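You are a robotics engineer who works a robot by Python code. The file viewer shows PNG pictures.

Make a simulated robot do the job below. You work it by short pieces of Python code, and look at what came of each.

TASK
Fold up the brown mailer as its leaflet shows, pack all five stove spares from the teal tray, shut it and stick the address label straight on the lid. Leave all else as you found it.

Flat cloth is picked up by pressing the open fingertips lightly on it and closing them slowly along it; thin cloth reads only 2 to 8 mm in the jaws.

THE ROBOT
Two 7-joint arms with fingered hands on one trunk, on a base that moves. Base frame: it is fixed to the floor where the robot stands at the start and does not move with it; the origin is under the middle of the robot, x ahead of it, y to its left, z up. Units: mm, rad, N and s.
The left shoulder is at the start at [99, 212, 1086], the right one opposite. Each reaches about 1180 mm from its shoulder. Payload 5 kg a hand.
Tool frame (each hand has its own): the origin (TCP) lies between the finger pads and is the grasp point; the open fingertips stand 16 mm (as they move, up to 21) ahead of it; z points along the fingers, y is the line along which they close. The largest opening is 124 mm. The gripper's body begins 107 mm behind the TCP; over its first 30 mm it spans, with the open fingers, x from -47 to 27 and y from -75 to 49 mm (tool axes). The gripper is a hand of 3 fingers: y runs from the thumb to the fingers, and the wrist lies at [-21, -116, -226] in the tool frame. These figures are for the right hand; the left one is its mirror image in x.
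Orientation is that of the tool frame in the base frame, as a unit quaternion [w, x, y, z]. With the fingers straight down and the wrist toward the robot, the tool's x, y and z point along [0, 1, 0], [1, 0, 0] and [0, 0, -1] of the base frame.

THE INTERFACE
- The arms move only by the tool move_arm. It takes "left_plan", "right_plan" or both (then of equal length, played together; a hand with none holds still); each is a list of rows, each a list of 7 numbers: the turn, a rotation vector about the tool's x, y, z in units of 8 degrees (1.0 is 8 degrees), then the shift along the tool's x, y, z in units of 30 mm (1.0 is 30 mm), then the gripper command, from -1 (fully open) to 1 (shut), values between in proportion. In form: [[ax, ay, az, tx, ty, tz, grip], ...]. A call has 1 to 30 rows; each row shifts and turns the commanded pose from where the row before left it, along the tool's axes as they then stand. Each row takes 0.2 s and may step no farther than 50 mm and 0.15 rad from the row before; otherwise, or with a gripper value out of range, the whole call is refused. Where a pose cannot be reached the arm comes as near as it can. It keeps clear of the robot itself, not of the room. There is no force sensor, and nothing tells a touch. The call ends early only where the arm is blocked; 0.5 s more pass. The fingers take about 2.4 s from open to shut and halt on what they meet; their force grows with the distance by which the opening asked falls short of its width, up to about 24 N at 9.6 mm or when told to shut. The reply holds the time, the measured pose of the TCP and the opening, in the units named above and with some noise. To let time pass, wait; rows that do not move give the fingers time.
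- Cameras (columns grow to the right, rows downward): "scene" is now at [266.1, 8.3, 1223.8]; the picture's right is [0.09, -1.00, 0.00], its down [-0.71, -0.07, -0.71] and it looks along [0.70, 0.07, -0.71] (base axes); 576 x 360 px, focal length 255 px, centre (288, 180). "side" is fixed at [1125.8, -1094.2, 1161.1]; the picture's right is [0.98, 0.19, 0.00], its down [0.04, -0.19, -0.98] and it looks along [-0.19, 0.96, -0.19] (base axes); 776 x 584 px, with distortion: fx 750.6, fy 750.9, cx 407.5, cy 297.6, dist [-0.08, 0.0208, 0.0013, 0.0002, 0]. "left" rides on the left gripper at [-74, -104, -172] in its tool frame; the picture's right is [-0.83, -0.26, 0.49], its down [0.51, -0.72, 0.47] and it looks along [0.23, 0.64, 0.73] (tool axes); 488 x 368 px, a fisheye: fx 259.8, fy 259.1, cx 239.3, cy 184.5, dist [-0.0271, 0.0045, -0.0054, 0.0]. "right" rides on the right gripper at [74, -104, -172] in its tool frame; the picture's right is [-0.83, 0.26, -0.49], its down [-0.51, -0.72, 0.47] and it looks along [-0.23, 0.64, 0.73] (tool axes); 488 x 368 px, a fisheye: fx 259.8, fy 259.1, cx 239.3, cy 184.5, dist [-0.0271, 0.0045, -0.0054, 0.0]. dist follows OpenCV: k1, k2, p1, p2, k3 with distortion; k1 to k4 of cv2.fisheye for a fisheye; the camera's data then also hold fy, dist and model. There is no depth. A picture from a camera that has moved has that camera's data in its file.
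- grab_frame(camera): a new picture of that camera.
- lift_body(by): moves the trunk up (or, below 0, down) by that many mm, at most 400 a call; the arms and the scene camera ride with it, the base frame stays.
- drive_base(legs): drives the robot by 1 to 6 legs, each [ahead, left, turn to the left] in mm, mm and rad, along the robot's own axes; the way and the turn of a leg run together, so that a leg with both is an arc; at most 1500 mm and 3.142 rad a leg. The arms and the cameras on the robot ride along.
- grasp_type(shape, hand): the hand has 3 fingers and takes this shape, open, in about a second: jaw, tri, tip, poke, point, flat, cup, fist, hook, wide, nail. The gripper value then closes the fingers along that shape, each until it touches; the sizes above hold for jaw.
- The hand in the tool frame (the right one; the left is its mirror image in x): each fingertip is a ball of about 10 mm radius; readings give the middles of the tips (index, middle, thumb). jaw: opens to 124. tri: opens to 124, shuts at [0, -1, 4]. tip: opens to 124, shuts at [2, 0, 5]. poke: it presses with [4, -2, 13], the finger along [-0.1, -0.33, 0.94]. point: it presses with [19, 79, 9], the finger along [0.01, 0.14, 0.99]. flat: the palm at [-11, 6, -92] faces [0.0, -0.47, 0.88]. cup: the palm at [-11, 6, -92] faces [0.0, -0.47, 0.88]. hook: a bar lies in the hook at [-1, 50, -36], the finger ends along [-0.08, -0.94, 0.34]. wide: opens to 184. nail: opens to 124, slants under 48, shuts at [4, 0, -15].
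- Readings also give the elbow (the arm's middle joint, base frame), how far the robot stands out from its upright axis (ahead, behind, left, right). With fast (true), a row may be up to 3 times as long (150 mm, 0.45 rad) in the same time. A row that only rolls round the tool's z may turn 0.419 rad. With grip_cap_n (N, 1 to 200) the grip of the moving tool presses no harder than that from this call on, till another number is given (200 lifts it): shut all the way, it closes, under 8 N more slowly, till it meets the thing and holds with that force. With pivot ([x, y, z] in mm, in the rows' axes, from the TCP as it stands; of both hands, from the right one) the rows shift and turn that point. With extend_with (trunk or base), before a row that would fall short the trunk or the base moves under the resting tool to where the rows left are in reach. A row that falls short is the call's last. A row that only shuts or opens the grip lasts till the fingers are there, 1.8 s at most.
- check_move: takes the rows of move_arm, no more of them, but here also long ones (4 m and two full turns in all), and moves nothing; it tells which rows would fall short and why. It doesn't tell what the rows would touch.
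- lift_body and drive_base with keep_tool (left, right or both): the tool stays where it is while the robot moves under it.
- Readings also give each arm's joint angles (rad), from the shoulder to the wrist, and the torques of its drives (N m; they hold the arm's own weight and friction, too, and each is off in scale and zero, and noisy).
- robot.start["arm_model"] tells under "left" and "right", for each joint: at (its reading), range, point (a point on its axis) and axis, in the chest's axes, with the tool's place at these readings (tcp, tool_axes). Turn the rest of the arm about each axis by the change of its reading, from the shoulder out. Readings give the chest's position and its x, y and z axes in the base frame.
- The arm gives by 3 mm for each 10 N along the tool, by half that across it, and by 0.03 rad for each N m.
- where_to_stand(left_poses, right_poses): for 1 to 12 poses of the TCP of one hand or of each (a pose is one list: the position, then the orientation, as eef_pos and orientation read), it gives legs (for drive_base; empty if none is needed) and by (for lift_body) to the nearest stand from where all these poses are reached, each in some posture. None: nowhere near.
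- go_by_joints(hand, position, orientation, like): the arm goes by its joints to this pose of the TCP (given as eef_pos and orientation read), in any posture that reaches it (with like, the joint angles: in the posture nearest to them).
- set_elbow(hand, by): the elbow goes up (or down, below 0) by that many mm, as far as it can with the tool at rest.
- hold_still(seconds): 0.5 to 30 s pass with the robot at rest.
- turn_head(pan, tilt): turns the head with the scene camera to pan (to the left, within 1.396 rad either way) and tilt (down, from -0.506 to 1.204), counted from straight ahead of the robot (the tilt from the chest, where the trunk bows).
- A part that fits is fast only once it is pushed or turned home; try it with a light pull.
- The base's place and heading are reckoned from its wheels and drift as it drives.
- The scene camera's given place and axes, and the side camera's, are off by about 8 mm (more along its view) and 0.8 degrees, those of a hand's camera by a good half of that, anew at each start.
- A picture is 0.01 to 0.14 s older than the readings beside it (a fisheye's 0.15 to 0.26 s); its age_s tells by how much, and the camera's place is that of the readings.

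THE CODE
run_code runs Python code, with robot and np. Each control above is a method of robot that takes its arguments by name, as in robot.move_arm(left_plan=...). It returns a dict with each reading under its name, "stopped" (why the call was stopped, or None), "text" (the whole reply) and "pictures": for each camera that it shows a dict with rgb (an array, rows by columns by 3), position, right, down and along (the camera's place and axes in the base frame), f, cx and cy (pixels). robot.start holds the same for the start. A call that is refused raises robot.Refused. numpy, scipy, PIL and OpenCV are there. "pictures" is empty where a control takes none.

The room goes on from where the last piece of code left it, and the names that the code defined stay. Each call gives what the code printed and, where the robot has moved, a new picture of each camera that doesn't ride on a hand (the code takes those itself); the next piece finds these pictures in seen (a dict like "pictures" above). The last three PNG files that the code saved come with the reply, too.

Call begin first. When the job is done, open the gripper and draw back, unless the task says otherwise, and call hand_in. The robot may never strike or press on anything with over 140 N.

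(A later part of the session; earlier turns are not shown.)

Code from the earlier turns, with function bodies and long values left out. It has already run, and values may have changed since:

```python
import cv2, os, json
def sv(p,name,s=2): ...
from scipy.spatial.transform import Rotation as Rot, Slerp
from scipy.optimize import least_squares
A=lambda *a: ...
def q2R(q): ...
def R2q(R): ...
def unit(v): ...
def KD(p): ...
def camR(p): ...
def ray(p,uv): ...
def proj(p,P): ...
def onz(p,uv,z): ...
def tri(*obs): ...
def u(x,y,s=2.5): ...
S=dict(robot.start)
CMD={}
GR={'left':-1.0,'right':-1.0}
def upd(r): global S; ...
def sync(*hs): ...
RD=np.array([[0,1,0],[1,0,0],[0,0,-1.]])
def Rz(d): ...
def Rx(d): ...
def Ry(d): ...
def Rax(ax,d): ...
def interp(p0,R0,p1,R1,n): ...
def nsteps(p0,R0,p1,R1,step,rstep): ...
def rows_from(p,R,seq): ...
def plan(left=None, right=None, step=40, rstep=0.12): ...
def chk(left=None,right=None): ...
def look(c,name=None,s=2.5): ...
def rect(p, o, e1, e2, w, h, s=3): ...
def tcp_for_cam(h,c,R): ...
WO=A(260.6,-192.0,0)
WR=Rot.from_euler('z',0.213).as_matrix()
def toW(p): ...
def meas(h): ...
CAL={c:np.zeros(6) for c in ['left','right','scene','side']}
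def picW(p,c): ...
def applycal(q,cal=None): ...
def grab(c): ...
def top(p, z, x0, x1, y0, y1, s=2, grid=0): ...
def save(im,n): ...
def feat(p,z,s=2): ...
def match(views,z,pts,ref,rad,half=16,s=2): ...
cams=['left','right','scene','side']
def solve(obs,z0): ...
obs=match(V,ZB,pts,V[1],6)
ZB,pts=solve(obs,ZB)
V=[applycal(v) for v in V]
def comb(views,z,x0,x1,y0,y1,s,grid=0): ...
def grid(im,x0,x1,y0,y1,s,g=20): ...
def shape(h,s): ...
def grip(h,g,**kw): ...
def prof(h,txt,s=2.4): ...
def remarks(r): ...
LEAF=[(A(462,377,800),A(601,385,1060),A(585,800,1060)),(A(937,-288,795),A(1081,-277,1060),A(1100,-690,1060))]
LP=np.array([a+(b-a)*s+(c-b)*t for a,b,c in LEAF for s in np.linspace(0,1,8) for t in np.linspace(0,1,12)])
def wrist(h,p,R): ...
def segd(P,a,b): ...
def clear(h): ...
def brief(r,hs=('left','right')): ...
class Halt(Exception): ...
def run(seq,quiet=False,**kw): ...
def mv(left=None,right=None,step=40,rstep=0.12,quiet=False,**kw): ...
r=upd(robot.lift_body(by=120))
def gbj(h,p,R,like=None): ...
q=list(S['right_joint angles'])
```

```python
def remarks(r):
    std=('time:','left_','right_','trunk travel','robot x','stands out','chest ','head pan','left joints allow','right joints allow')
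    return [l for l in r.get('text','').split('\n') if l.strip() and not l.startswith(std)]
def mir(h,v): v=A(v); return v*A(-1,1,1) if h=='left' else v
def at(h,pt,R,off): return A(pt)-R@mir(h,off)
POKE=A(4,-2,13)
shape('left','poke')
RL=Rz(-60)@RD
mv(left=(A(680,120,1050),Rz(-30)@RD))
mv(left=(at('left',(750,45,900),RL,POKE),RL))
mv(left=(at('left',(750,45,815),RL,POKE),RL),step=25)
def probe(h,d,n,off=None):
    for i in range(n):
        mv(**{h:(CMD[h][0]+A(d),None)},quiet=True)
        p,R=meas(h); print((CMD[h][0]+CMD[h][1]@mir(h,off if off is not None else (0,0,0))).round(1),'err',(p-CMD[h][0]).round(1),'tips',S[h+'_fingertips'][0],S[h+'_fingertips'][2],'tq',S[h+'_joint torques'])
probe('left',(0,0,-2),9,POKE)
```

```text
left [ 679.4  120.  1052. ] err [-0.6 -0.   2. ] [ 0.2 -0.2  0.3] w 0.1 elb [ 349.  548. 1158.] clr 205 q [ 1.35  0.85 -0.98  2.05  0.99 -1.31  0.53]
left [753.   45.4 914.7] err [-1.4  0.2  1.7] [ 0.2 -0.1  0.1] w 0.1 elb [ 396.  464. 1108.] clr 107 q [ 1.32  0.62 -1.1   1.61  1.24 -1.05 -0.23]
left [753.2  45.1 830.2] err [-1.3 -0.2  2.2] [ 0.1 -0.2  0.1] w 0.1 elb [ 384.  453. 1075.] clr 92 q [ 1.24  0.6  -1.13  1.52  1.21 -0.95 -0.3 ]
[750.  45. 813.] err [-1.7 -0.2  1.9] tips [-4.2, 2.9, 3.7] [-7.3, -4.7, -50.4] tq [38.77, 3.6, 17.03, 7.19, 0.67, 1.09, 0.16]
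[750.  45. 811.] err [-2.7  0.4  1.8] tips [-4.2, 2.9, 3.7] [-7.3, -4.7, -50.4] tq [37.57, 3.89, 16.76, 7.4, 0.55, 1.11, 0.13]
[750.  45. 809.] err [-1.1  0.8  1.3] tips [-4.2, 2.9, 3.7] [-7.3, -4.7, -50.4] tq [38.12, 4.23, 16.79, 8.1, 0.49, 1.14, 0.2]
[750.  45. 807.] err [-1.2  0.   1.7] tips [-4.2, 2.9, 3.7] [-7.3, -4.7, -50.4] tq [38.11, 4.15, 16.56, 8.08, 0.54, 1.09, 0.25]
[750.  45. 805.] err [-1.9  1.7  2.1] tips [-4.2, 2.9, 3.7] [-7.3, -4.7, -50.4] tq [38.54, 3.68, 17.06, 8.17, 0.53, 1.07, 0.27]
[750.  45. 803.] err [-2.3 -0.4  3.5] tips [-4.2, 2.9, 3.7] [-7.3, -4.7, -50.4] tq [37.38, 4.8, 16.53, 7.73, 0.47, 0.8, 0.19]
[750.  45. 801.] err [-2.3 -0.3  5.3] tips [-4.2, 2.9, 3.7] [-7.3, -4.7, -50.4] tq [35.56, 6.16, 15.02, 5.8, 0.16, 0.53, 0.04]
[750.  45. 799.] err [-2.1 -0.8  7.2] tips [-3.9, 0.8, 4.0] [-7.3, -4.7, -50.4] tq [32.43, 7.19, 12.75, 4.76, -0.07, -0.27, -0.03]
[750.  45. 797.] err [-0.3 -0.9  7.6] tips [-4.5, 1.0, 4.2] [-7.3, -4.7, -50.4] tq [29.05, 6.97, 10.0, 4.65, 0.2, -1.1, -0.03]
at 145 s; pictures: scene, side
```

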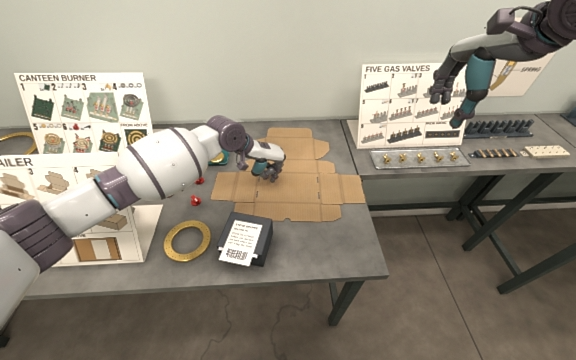

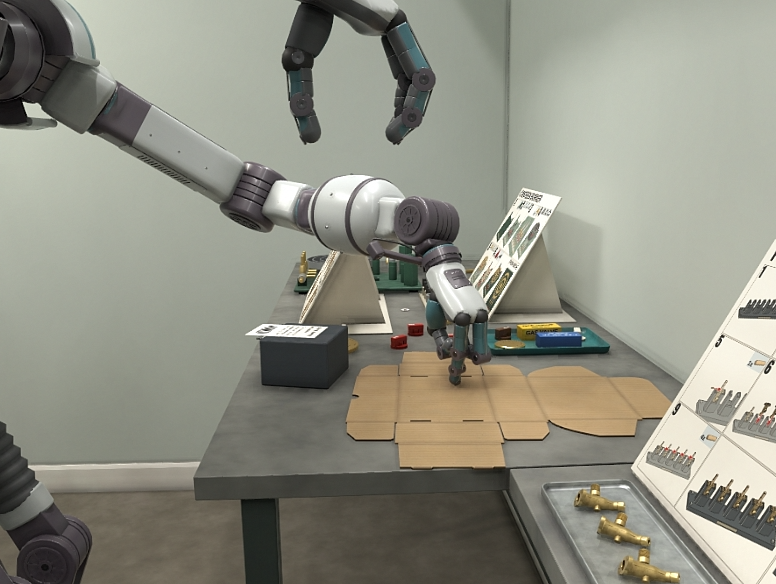

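```python
def resync(*hs,n=4):
    ps={h:[] for h in hs}
    for i in range(n):
        upd(robot.hold_still(seconds=0.5))
        for h in hs: ps[h].append(meas(h))
    for h in hs:
        p=np.mean([x[0] for x in ps[h]],0); R=Rot.from_matrix([x[1] for x in ps[h]]).mean().as_matrix()
        print('resync',h,(p-CMD[h][0]).round(1)); CMD[h]=(p,R)
mv(left=(at('left',(750,45,830),RL,POKE),RL))
r=upd(robot.set_elbow(hand='left',by=110)); brief(r,('left',))
resync('left','right')
def solve(obs,z0,extra=()):
    x0=np.r_[np.concatenate([CAL[c] for c in cams]),z0,np.array(pts,float).ravel(),np.zeros(6*len(V))]
    byv={}
    for vi,k,uv in obs: byv.setdefault(vi,[]).append((k,uv))
    n=25+2*len(pts)
    def res(x):
        X=np.c_[x[25:n].reshape(-1,2),np.full(len(pts),x[24])]; out=[]
        for vi,l in byv.items():
            ci=cams.index(V[vi]['cam'])
            v=applycal(V[vi],{V[vi]['cam']:x[6*ci:6*ci+6]+x[n+6*vi:n+6*vi+6]})
            out.append(((proj(v,X[[k for k,_ in l]])-np.array([uv for _,uv in l]))/0.5).ravel())
        pr=np.r_[[3]*3,[.006]*3,[3]*3,[.006]*3,[6]*3,[.012]*3,[15]*3,[.02]*3]
        return np.r_[np.concatenate(out),x[:24]/pr,x[n:]/np.tile([.6,.6,.6,.002,.002,.002],len(V)),(x[24]-z0)/0.1]
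    r=least_squares(res,x0,loss='linear',x_scale='jac',max_nfev=60)
    for i,c in enumerate(cams): CAL[c]=r.x[6*i:6*i+6]
    rr=res(r.x)[:2*len(obs)]*0.5
    print('n',len(obs),'med px',np.median(abs(rr)),'z',r.x[24],'cost',r.cost,r.nfev); print(CAL); print(abs(r.x[n:].reshape(-1,6)).max(0))
    return r.x[24],[tuple(p) for p in r.x[25:n].reshape(-1,2)]
ZB,pts=solve(obs,805.5); V=[applycal(v) for v in V]
obs=match(V,ZB,pts,V[1],8); ZB,pts=solve(obs,805.5); V=[applycal(v) for v in V]
print(np.array(pts)[:5])
save(np.vstack([np.hstack([top(V[i],ZB,400,1100,-330,420,1,50) for i in j]) for j in ((0,1),(2,3))]),'tops')
```

```text
left [752.4  45.5 845.5] err [-2.   0.2  2.5] [ 0.3 -0.2  0.2] w 0.1 elb [ 389.  452. 1080.] clr 95 q [ 1.25  0.61 -1.13  1.54  1.21 -0.96 -0.28]
left [752.9  45.7 845.5] err [-1.6  0.4  2.5] [ 0.3 -0.2  0.2] w 0.1 elb [ 429.  477. 1194.] clr 104 q [ 1.59  0.66 -1.64  1.54  1.43 -0.67 -0.18]
resync left [-1.8  0.4  2.3]
resync right [-1.  -0.6  0.7]
n 404 med px 0.13458831961463602 z 805.4557092615064 cost 210.34884794983876 4
{'left': array([-4.152,  0.673,  5.202,  0.005, -0.005,  0.   ]), 'right': array([ 5.426, -1.045,  1.794,  0.   , -0.013,  0.001]), 'scene': array([ 6.332,  5.358, -1.589,  0.001, -0.008,  0.001]), 'side': array([  0.78 , -10.246,  -8.88 ,   0.007,  -0.001,  -0.003])}
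[1.042 1.078 1.23  0.002 0.004 0.001]
n 408 med px 0.150524922754542 z 805.4530288712734 cost 247.98740928121725 4
{'left': array([-4.015, -0.203,  4.881,  0.007, -0.005, -0.001]), 'right': array([ 5.692, -1.151,  2.019,  0.001, -0.013,  0.   ]), 'scene': array([ 6.206,  4.639, -1.713,  0.001, -0.009,  0.001]), 'side': array([ 0.304, -9.724, -8.028,  0.006, -0.002, -0.003])}
[0.999 1.055 1.284 0.002 0.004 0.002]
[[ 768.953   99.283]
 [ 697.328   89.54 ]
 [ 763.147 -116.005]
 [ 691.559 -114.461]
 [ 599.406   -8.719]]
at 150 s; pictures: scene, side, tops.png
```

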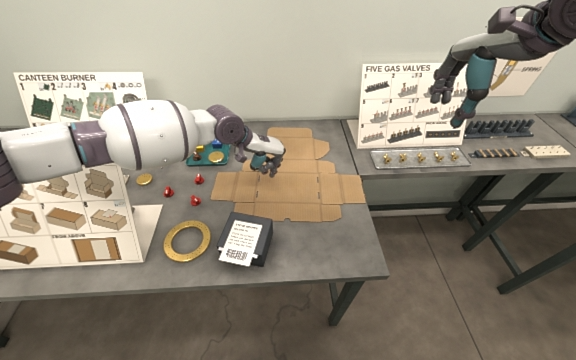

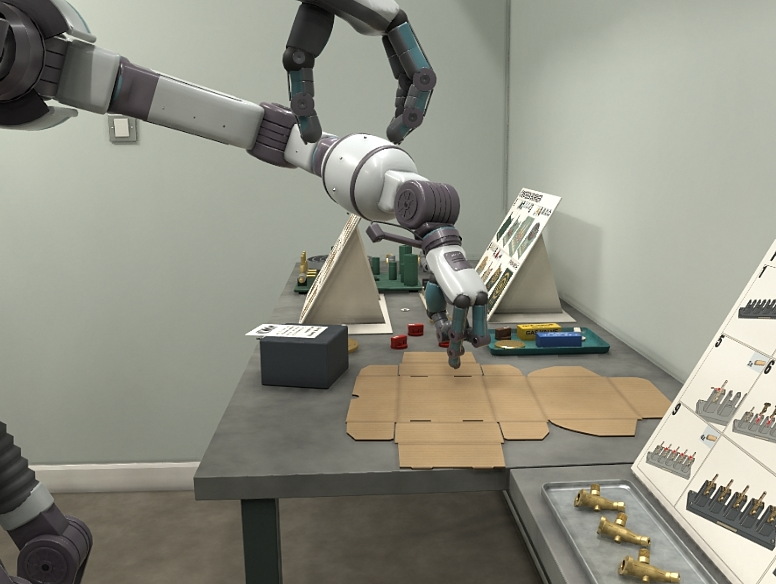

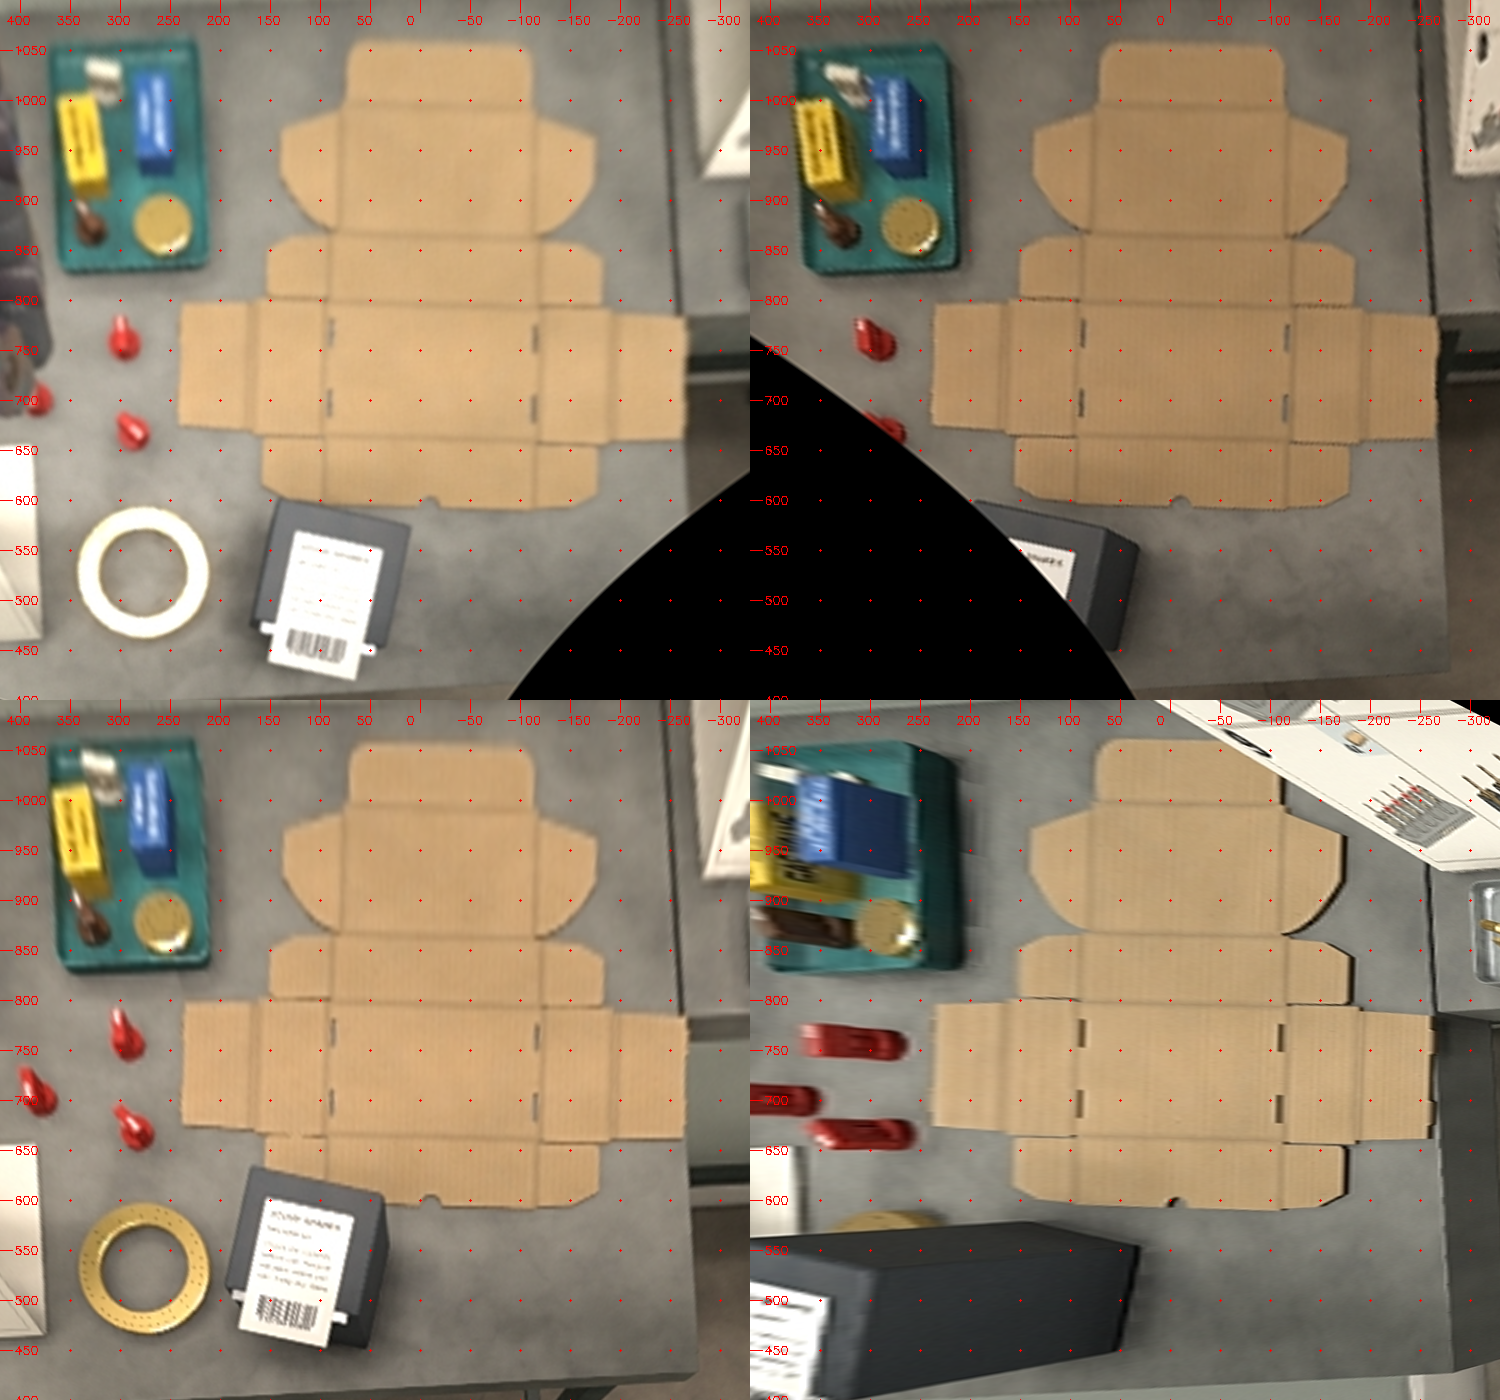

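```python
ZT=804.0
BOX={'x':729.2,'y':-13.5,'z':805.0,'yaw':-1.5}
D2,W2,H=67,109,68
# name:(parent, hinge point, hinge axis, polygon) in flat coordinates; positive angle folds up/inward
PAN={'base':(None,None,None,[(-D2,-W2),(D2,-W2),(D2,W2),(-D2,W2)]),
 'front':('base',(-D2,0),(0,1),[(-D2,-105),(-136,-105),(-136,-11),(-126,0),(-136,11),(-136,105),(-D2,105)]),
 'back':('base',(D2,0),(0,-1),[(D2,-105),(135,-105),(135,105),(D2,105)]),
 'lid':('back',(135,0),(0,-1),[(135,-97),(263,-97),(263,97),(135,97)]),
 'tuck':('lid',(263,0),(0,-1),[(263,-93),(312,-93),(328,-77),(328,77),(312,93),(263,93)])}
for sd,s in (('L',1),('R',-1)):
    PAN['fe'+sd]=('front',(0,105*s),(s,0),[(-70,105*s),(-70,168*s),(-119,168*s),(-133,144*s),(-133,105*s)])
    PAN['be'+sd]=('back',(0,105*s),(s,0),[(70,105*s),(70,168*s),(119,168*s),(133,144*s),(133,105*s)])
    PAN['wing'+sd]=('lid',(0,97*s),(s,0),[(137,97*s),(146,118*s),(165,139*s),(194,157*s),(238,157*s),(258,97*s)])
    PAN['out'+sd]=('base',(0,W2*s),(s,0),[(-68,W2*s),(-68,177*s),(68,177*s),(68,W2*s)])
    PAN['rid'+sd]=('out'+sd,(0,177*s),(s,0),[(-64,177*s),(-64,184*s),(64,184*s),(64,177*s)])
    PAN['in'+sd]=('rid'+sd,(0,184*s),(s,0),[(-64,184*s),(-61,251*s),(61,251*s),(64,184*s)])
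ANG={k:0.0 for k in PAN}
def TB(box=None):
    b=box or BOX; return A(b['x'],b['y'],b['z']),Rz(b['yaw'])
def B(x,y,z=0,box=None):
    o,R=TB(box); return o+R@A(x,y,z)
def toB(p):
    o,R=TB(); return R.T@(A(p)-o)
def pxf(n,ang=None,box=None):
    ang=ang or ANG; par,hp,ax,_=PAN[n]
    if par is None: return TB(box)
    o,R=pxf(par,ang,box); h=A(*hp,0); Q=Rax((*ax,0),ang[n])
    return o+R@(h-Q@h),R@Q
def PP(n,x,y,z=0,ang=None,box=None):
    o,R=pxf(n,ang,box); return o+R@A(x,y,z)
def crop(p,c,w,s):
    # pinhole view aimed at point c, w mm across, s px per mm, upright
    d=unit(A(c)-p['position']); e1=unit(np.cross(d,A(0,0,1))); e2=np.cross(e1,d)
    w=(w,w*0.75) if np.isscalar(w) else w
    o=A(c)-e1*w[0]/2-e2*w[1]/2
    im=rect(p,o,e1,e2,w[0],w[1],s).copy(); dist=np.linalg.norm(A(c)-p['position'])
    q={'position':p['position'],'right':e1,'down':-e2,'along':d,'f':dist*s,'cx':w[0]/2*s,'cy':w[1]/2*s,'rgb':im}
    return q
def over(q,model=True,tips=True,names=None):
    im=q['rgb'].copy()
    if model:
        for n in (names or PAN):
            X=np.array([PP(n,*v) for v in PAN[n][3]])
            cv2.polylines(im,[(proj(q,X)*16).astype(np.int32)],True,(0,60,255),1,cv2.LINE_AA,4)
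    if tips:
        for h in ('left','right'):
            p,R=meas(h)
            for f in S[h+'_fingertips']:
                X=p+R@A(f); z=(X-q['position'])@q['along']
                if z<30: continue
                uv=proj(q,X)[0]
                if abs(uv).max()<5000: cv2.circle(im,(int(uv[0]),int(uv[1])),int(q['f']*10/z),(255,0,0),1,cv2.LINE_AA)
    return im
Q={}; PIC={}
def views(c=None,w=400,cs=('scene','side','left','right'),model=True,tips=True,name='v',px=760):
    c=B(0,0,30) if c is None else c; ims=[]
    for k in cs:
        PIC[k]=grab(k); Q[k]=crop(PIC[k],c,w,px/w); ims.append(over(Q[k],model,tips)[:int(px*0.75),:px])
    if len(ims)==3: ims.append(np.zeros_like(ims[0]))
    im=np.vstack([np.hstack(ims[:2]),np.hstack(ims[2:])]) if len(ims)==4 else np.hstack(ims)
    save(im,name)
mv(left=(at('left',B(25,55,20),RL,POKE),RL)); mv(left=(at('left',B(25,55,-3.5),RL,POKE),RL),step=8)
shape('right','nail'); grip('right',0.25)
RB=Rz(BOX['yaw'])@RD
mv(right=[(A(600,-200,1000),RB),(B(-136+32-12,-60,40),RB)])
print(S['right_fingertips'])
views(B(-60,-20,20))
```

```text
left [760.5  39.5 838.4] err [ 0.4 -1.6  0.4] [-0.1  0.3 -0.3] w 0.1 elb [ 433.  467. 1186.] clr 100 q [ 1.58  0.63 -1.63  1.5   1.47 -0.67 -0.23]
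left [760.5  39.5 818.1] err [ 0.4 -1.6  3.6] [-0.4  0.1 -0.2] w 0.1 elb [ 433.  459. 1174.] clr 92 q [ 1.55  0.62 -1.62  1.47  1.46 -0.65 -0.25]
right [614.  -68.2 844.7] err [ 2.3  2.2 -0.3] [-0.1  0.2 -0.2] w 46.3 elb [ 340. -499. 1072.] clr 393 q [ 1.17  0.72 -1.31  2.08  0.37 -1.45  1.32]
[[3.0, 33.3, -14.3], [-12.6, -3.8, -57.1], [2.5, -33.6, -16.9]]
at 158 s; pictures: scene, side, v.png
```

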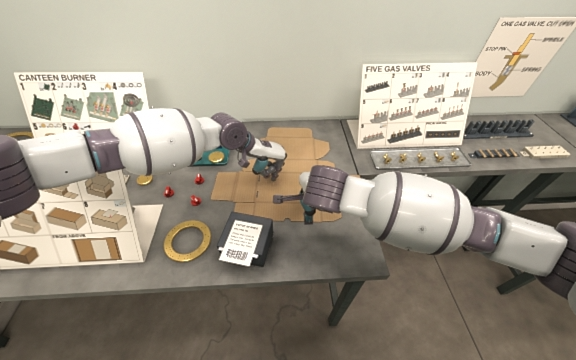

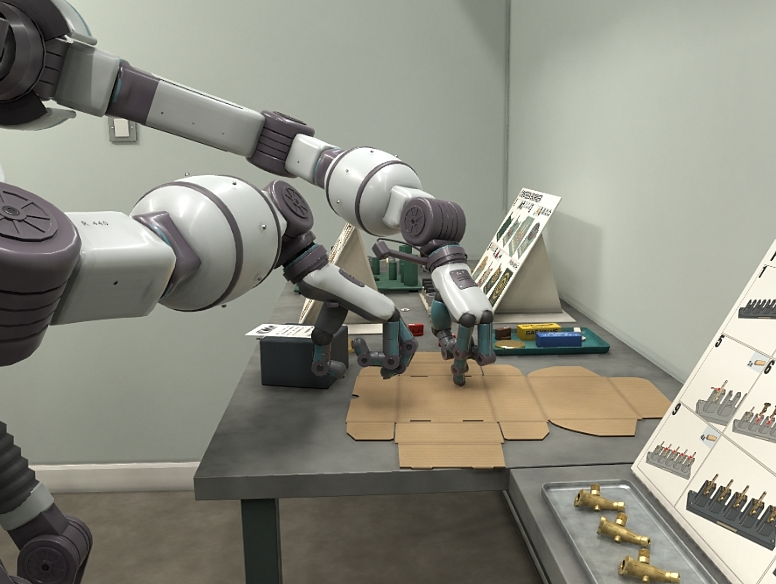

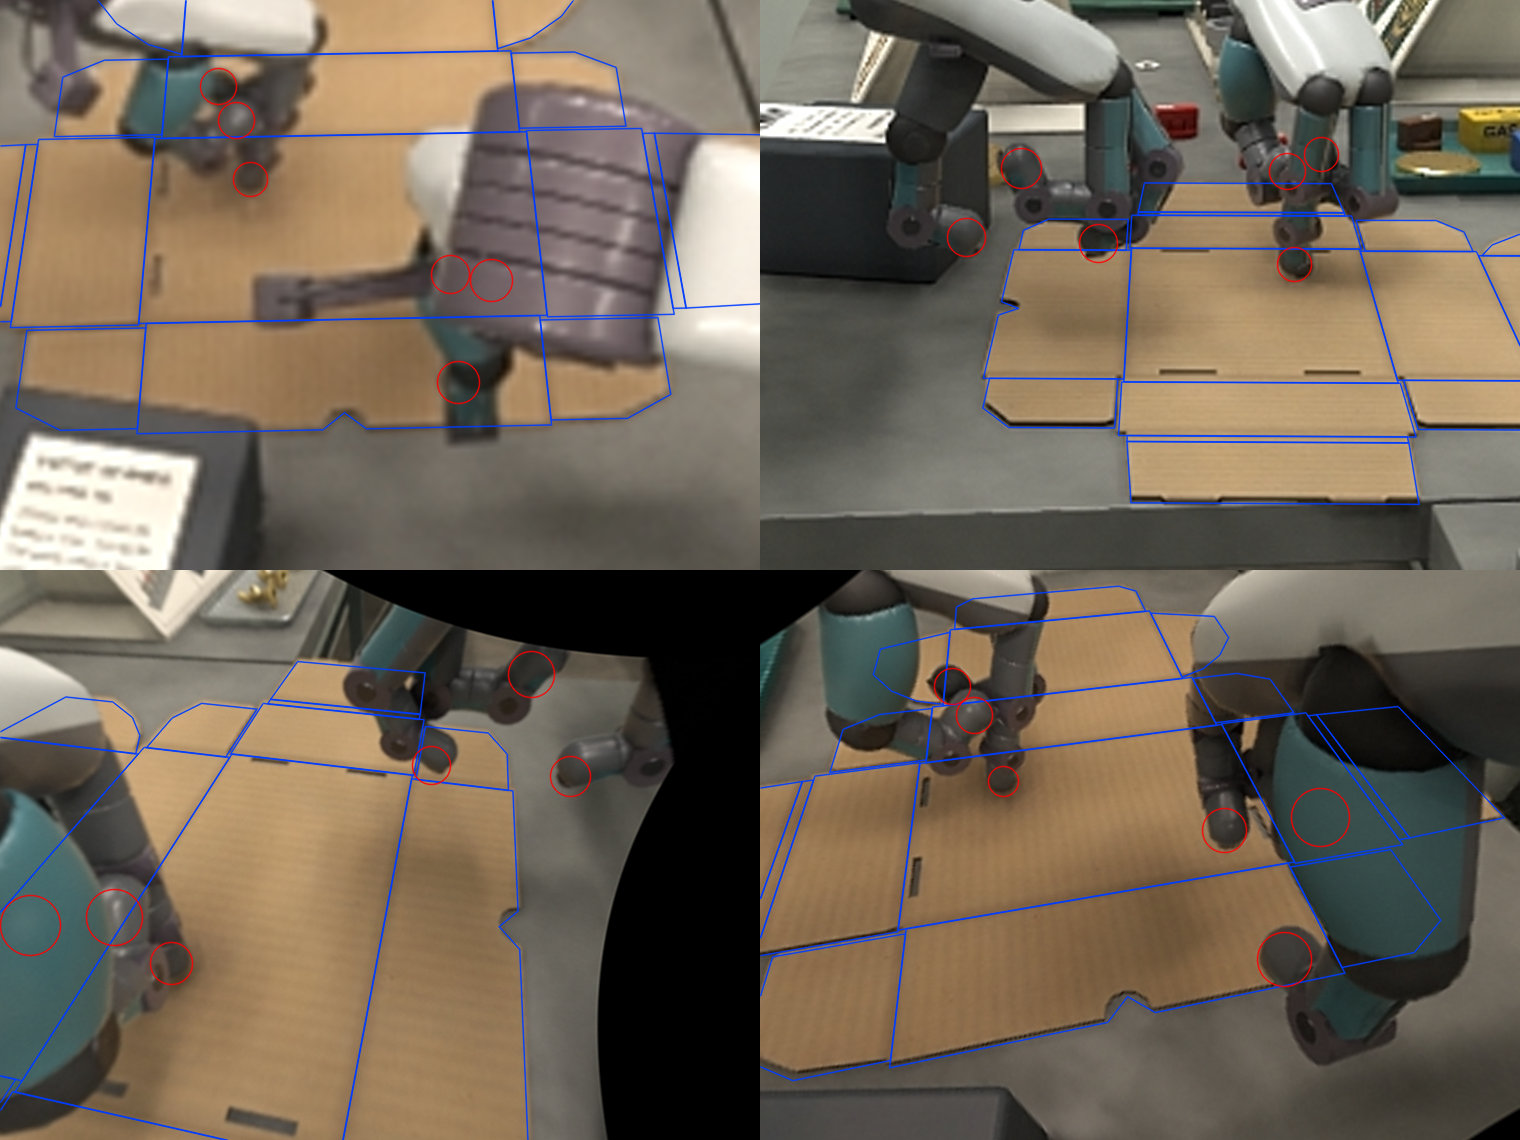

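```python
resync('right',n=3)
TN=A(2.5,-30,-6)
RF=Rz(BOX['yaw'])@Ry(-5)@RD
mv(right=(at('right',B(-136-14,-60,8),RF,TN),RF),step=15)
probe('right',(0,0,-1.5),8,TN)
views(B(-136,-60,10),w=160,cs=('side','right'))
```

```text
resync right [ 1.4  1.5 -0.3]
right [608.3 -73.5 810.4] err [ 0.3 -0.6  0.8] [ 0.1 -0.2  0.4] w 46.3 elb [ 319. -509. 1055.] clr 392 q [ 1.11  0.73 -1.35  2.08  0.19 -1.38  1.38]
[577.7 -69.6 811.5] err [-0.6 -1.   0.6] tips [3.0, 33.3, -14.3] [2.5, -33.6, -16.9] tq [29.39, 5.94, 15.3, 8.48, -1.62, 0.76, 0.67]
[577.7 -69.6 810. ] err [-0.9 -0.5 -0.2] tips [3.0, 33.3, -14.3] [2.5, -33.6, -16.9] tq [29.71, 6.38, 15.39, 8.77, -1.62, 0.74, 0.62]
[577.7 -69.6 808.5] err [1.  0.5 0.6] tips [3.0, 33.3, -14.3] [2.5, -33.6, -16.9] tq [29.79, 6.93, 15.08, 8.74, -1.67, 0.8, 0.63]
[577.7 -69.6 807. ] err [ 0.3 -0.4 -0. ] tips [3.0, 33.3, -14.3] [2.5, -33.6, -16.9] tq [29.48, 6.61, 15.22, 8.96, -1.63, 0.94, 0.66]
[577.7 -69.6 805.5] err [ 0.6  0.8 -0. ] tips [3.0, 33.3, -14.3] [2.5, -33.6, -16.9] tq [29.75, 6.18, 15.21, 8.53, -1.66, 0.77, 0.56]
[577.7 -69.6 804. ] err [ 0.1  0.9 -0.3] tips [3.0, 33.3, -14.3] [2.5, -33.6, -16.9] tq [29.14, 6.23, 15.28, 8.87, -1.61, 0.9, 0.55]
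[577.7 -69.6 802.5] err [-1.1 -0.8  0.4] tips [3.0, 33.3, -14.3] [2.5, -33.6, -16.9] tq [29.93, 7.12, 15.1, 9.04, -1.58, 0.83, 0.61]
[577.7 -69.6 801. ] err [ 0.9 -0.9 -0.1] tips [3.0, 33.3, -14.3] [2.5, -33.6, -16.9] tq [29.4, 6.8, 15.24, 8.98, -1.64, 0.81, 0.66]
at 165 s; pictures: scene, side, v.png
```

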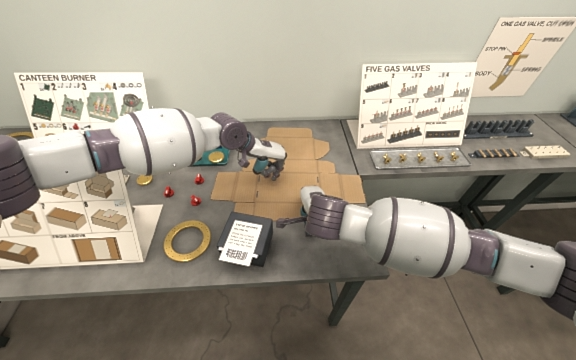

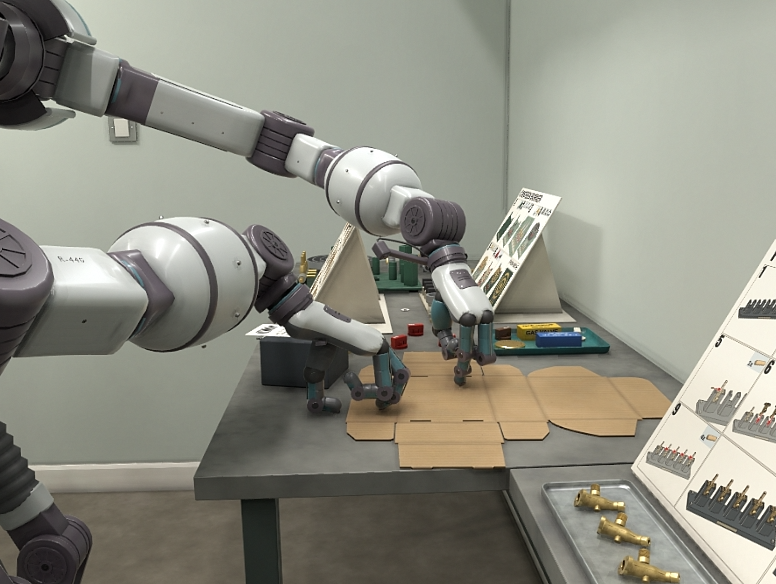

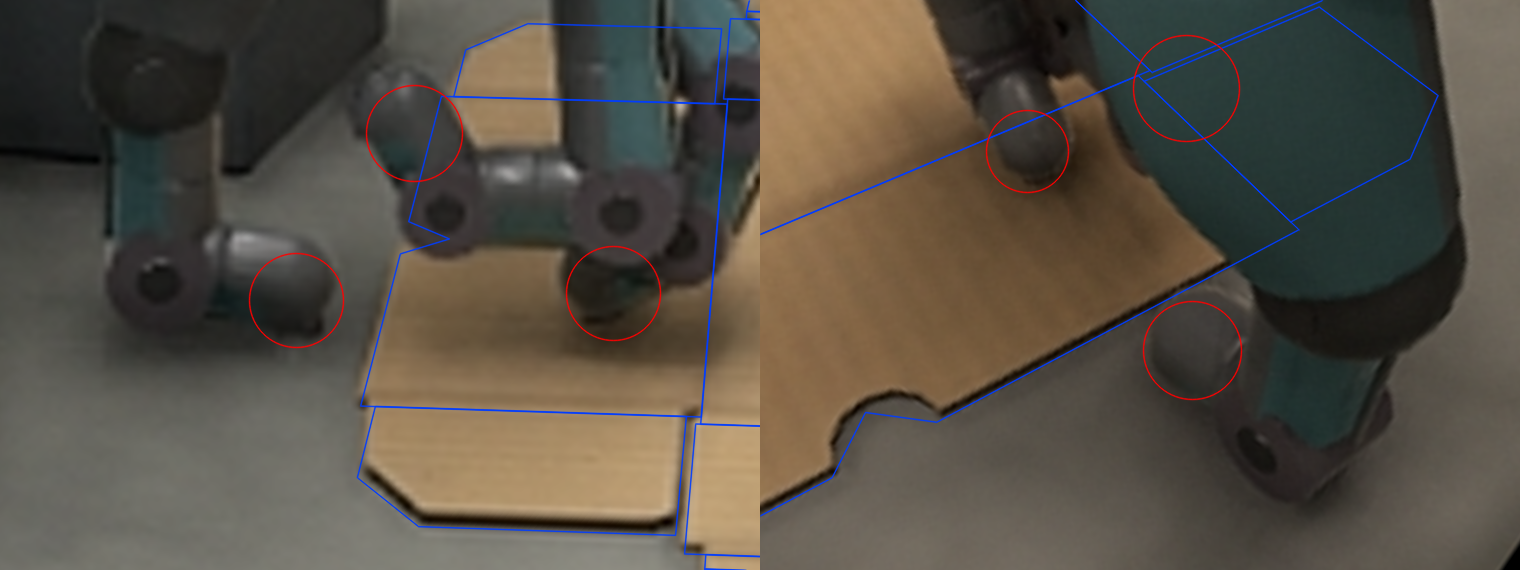

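```python
probe('right',(0,0,-1),4,TN)
views(B(-136,-60,10),w=160,cs=('side','right'))
```

```text
[577.7 -69.6 800. ] err [-1.4 -1.8 -0.2] tips [3.0, 33.3, -14.3] [2.7, -32.8, -16.8] tq [27.13, 6.02, 13.57, 7.87, -1.18, 0.75, 0.59]
[577.7 -69.6 799. ] err [-1.5 -1.7  0.8] tips [3.0, 33.3, -14.3] [2.7, -33.9, -16.7] tq [26.15, 5.99, 13.07, 7.52, -0.84, 0.78, 0.53]
[577.7 -69.6 798. ] err [-1.5 -1.5  1.7] tips [2.7, 33.2, -14.4] [2.7, -33.9, -16.7] tq [25.01, 6.36, 12.31, 6.95, -0.72, 0.78, 0.51]
[577.7 -69.6 797. ] err [-0.9 -1.5  2.4] tips [2.7, 33.2, -14.4] [2.7, -33.9, -16.7] tq [25.45, 6.7, 11.66, 6.63, -0.66, 0.58, 0.46]
at 168 s; pictures: scene, side, v.png
```

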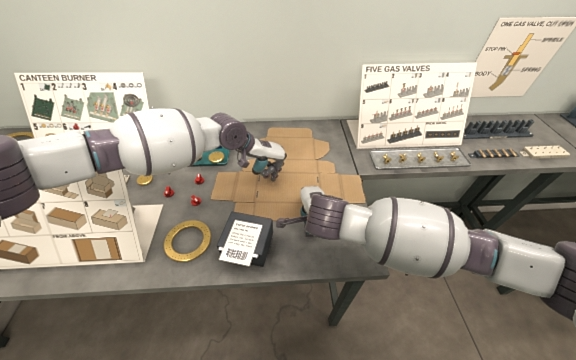

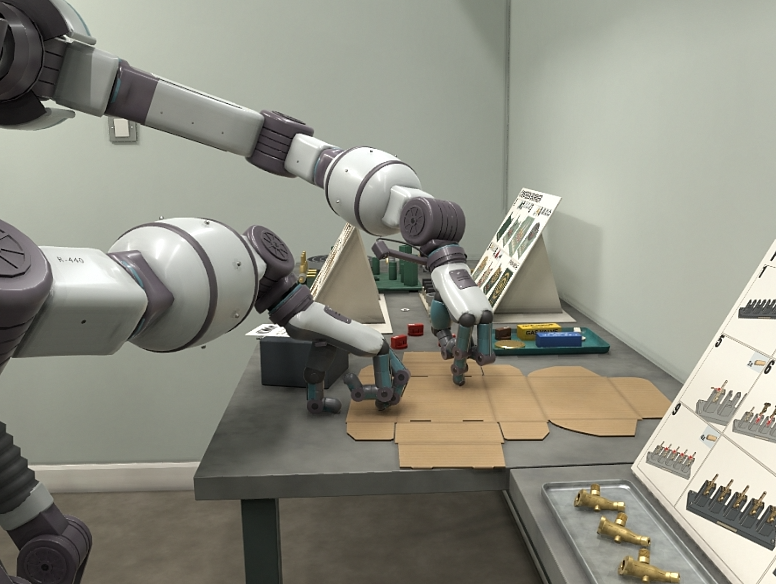

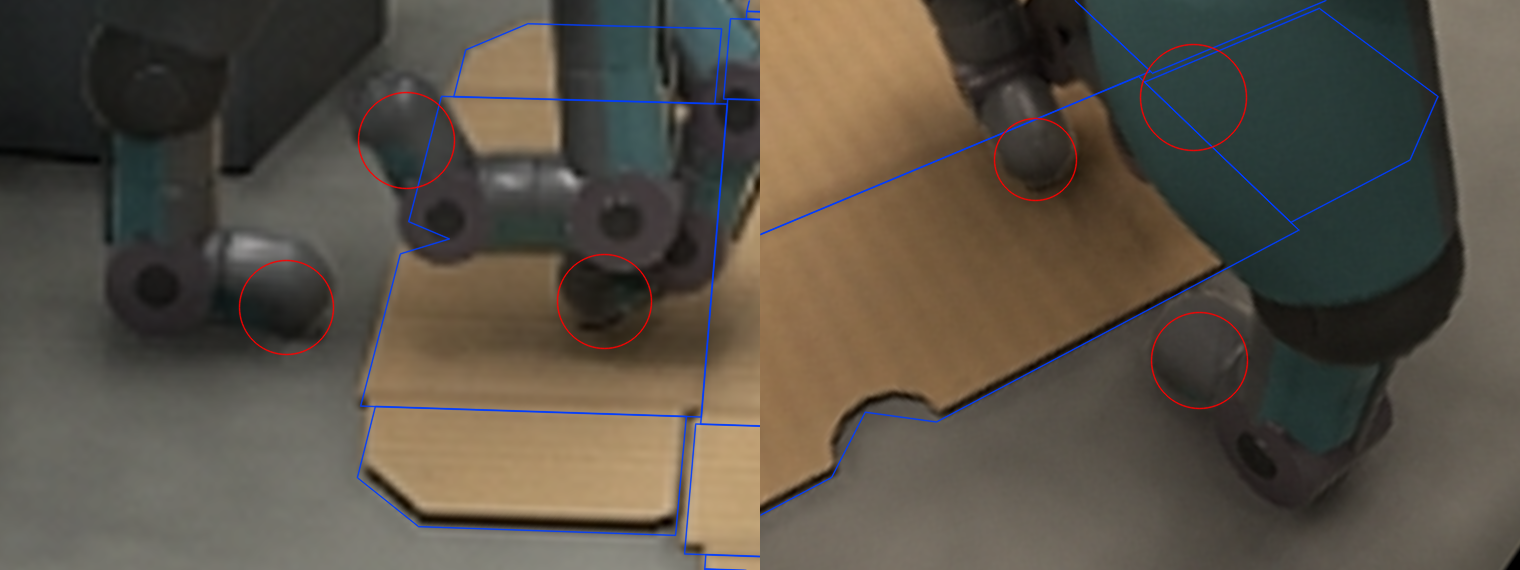

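```python
mv(right=(at('right',B(-136-14,-60,-6),RF,TN),RF),quiet=True)
probe('right',Rz(BOX['yaw'])@A(4,0,0),5,TN)
views(B(-126,-60,10),w=160,cs=('side','right'))
```

```text
[581.7 -69.7 799. ] err [-2.  -1.4  2.3] tips [3.2, 34.9, -15.5] [2.8, -36.1, -15.9] tq [27.12, 7.89, 13.09, 5.88, -1.3, 0.68, 0.49]
[585.7 -69.8 799. ] err [-1.1 -1.5  1.8] tips [3.2, 34.9, -15.5] [2.5, -33.3, -17.5] tq [27.98, 7.17, 13.57, 6.4, -1.55, 0.87, 0.64]
[589.7 -69.9 799. ] err [-1.4 -0.9  2.4] tips [3.2, 34.9, -15.5] [3.2, -34.0, -16.1] tq [28.06, 7.37, 14.25, 6.74, -1.52, 0.86, 0.64]
[593.7 -70.  799. ] err [-2.7 -1.2  2.5] tips [3.2, 34.9, -15.5] [3.2, -34.0, -16.1] tq [29.46, 7.62, 14.33, 5.56, -1.78, 0.82, 0.55]
[597.7 -70.1 799. ] err [-2.1 -1.6  0.2] tips [3.2, 34.9, -15.5] [2.6, -34.4, -17.2] tq [30.31, 6.79, 15.58, 6.53, -1.94, 0.97, 0.66]
at 172 s; pictures: scene, side, v.png
```

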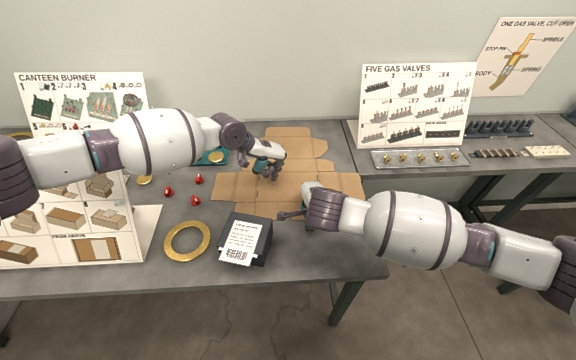

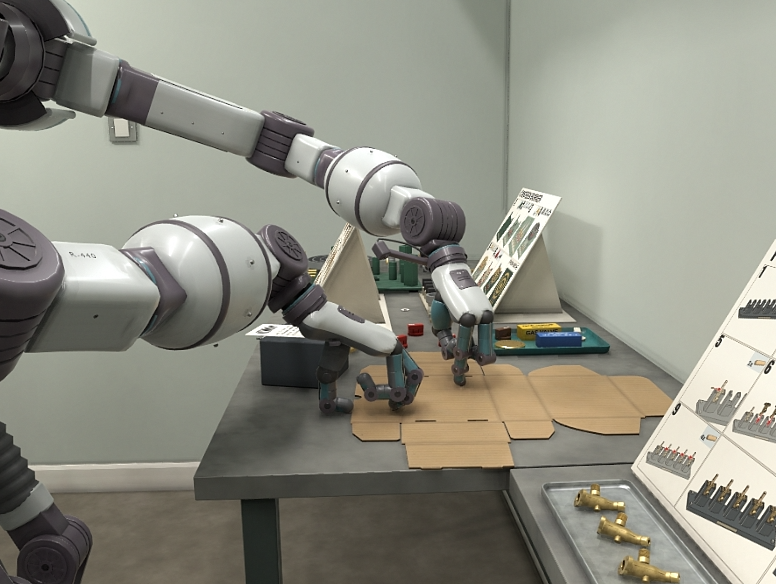

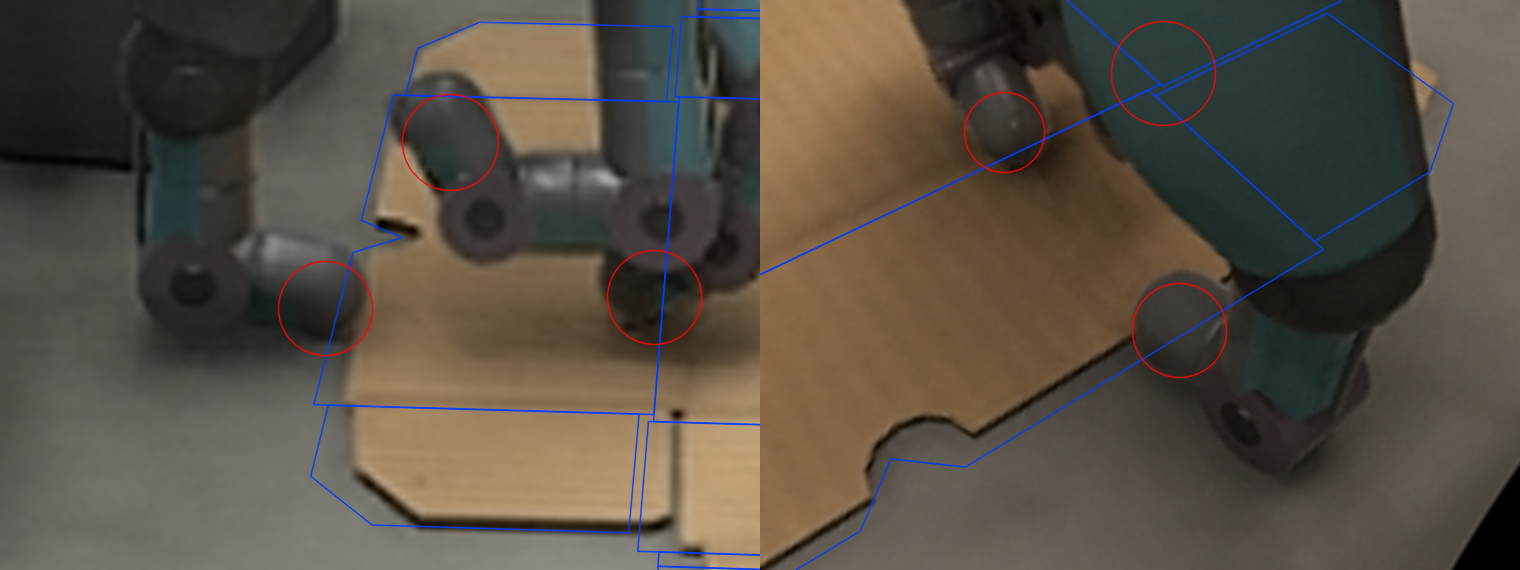

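```python
mv(right=[(CMD['right'][0]+A(-6,0,2),None),(CMD['right'][0]+A(-25,-20,50),None)],step=15,quiet=True)
mv(left=(CMD['left'][0]+A(0,0,50),None),quiet=True)
shape('left','jaw')
RL=Rz(-45)@RD@Rx(0.7)
mv(left=(B(45,25,50),RL))
print(S['left_fingertips'])
def tipsW(h):
    p,R=meas(h); return np.array([p+R@A(f) for f in S[h+'_fingertips']])
print(tipsW('left'))
views(B(-20,0,0),w=420,tips=False)
```

```text
left [775.2  10.5 855.6] err [0.4 0.1 0.6] [-0.3  0.2 -0.1] w 119.9 elb [ 447.  445. 1194.] clr 126 q [ 1.61  0.58 -1.64  1.54  1.15 -0.72  0.3 ]
[[-8.9, 70.7, 3.4], [14.5, 70.8, 5.5], [0.6, -71.9, 2.2]]
[[818.814 -45.873 851.542]
 [835.428 -29.413 849.303]
 [724.859  61.794 854.119]]
at 177 s; pictures: scene, side, v.png
```

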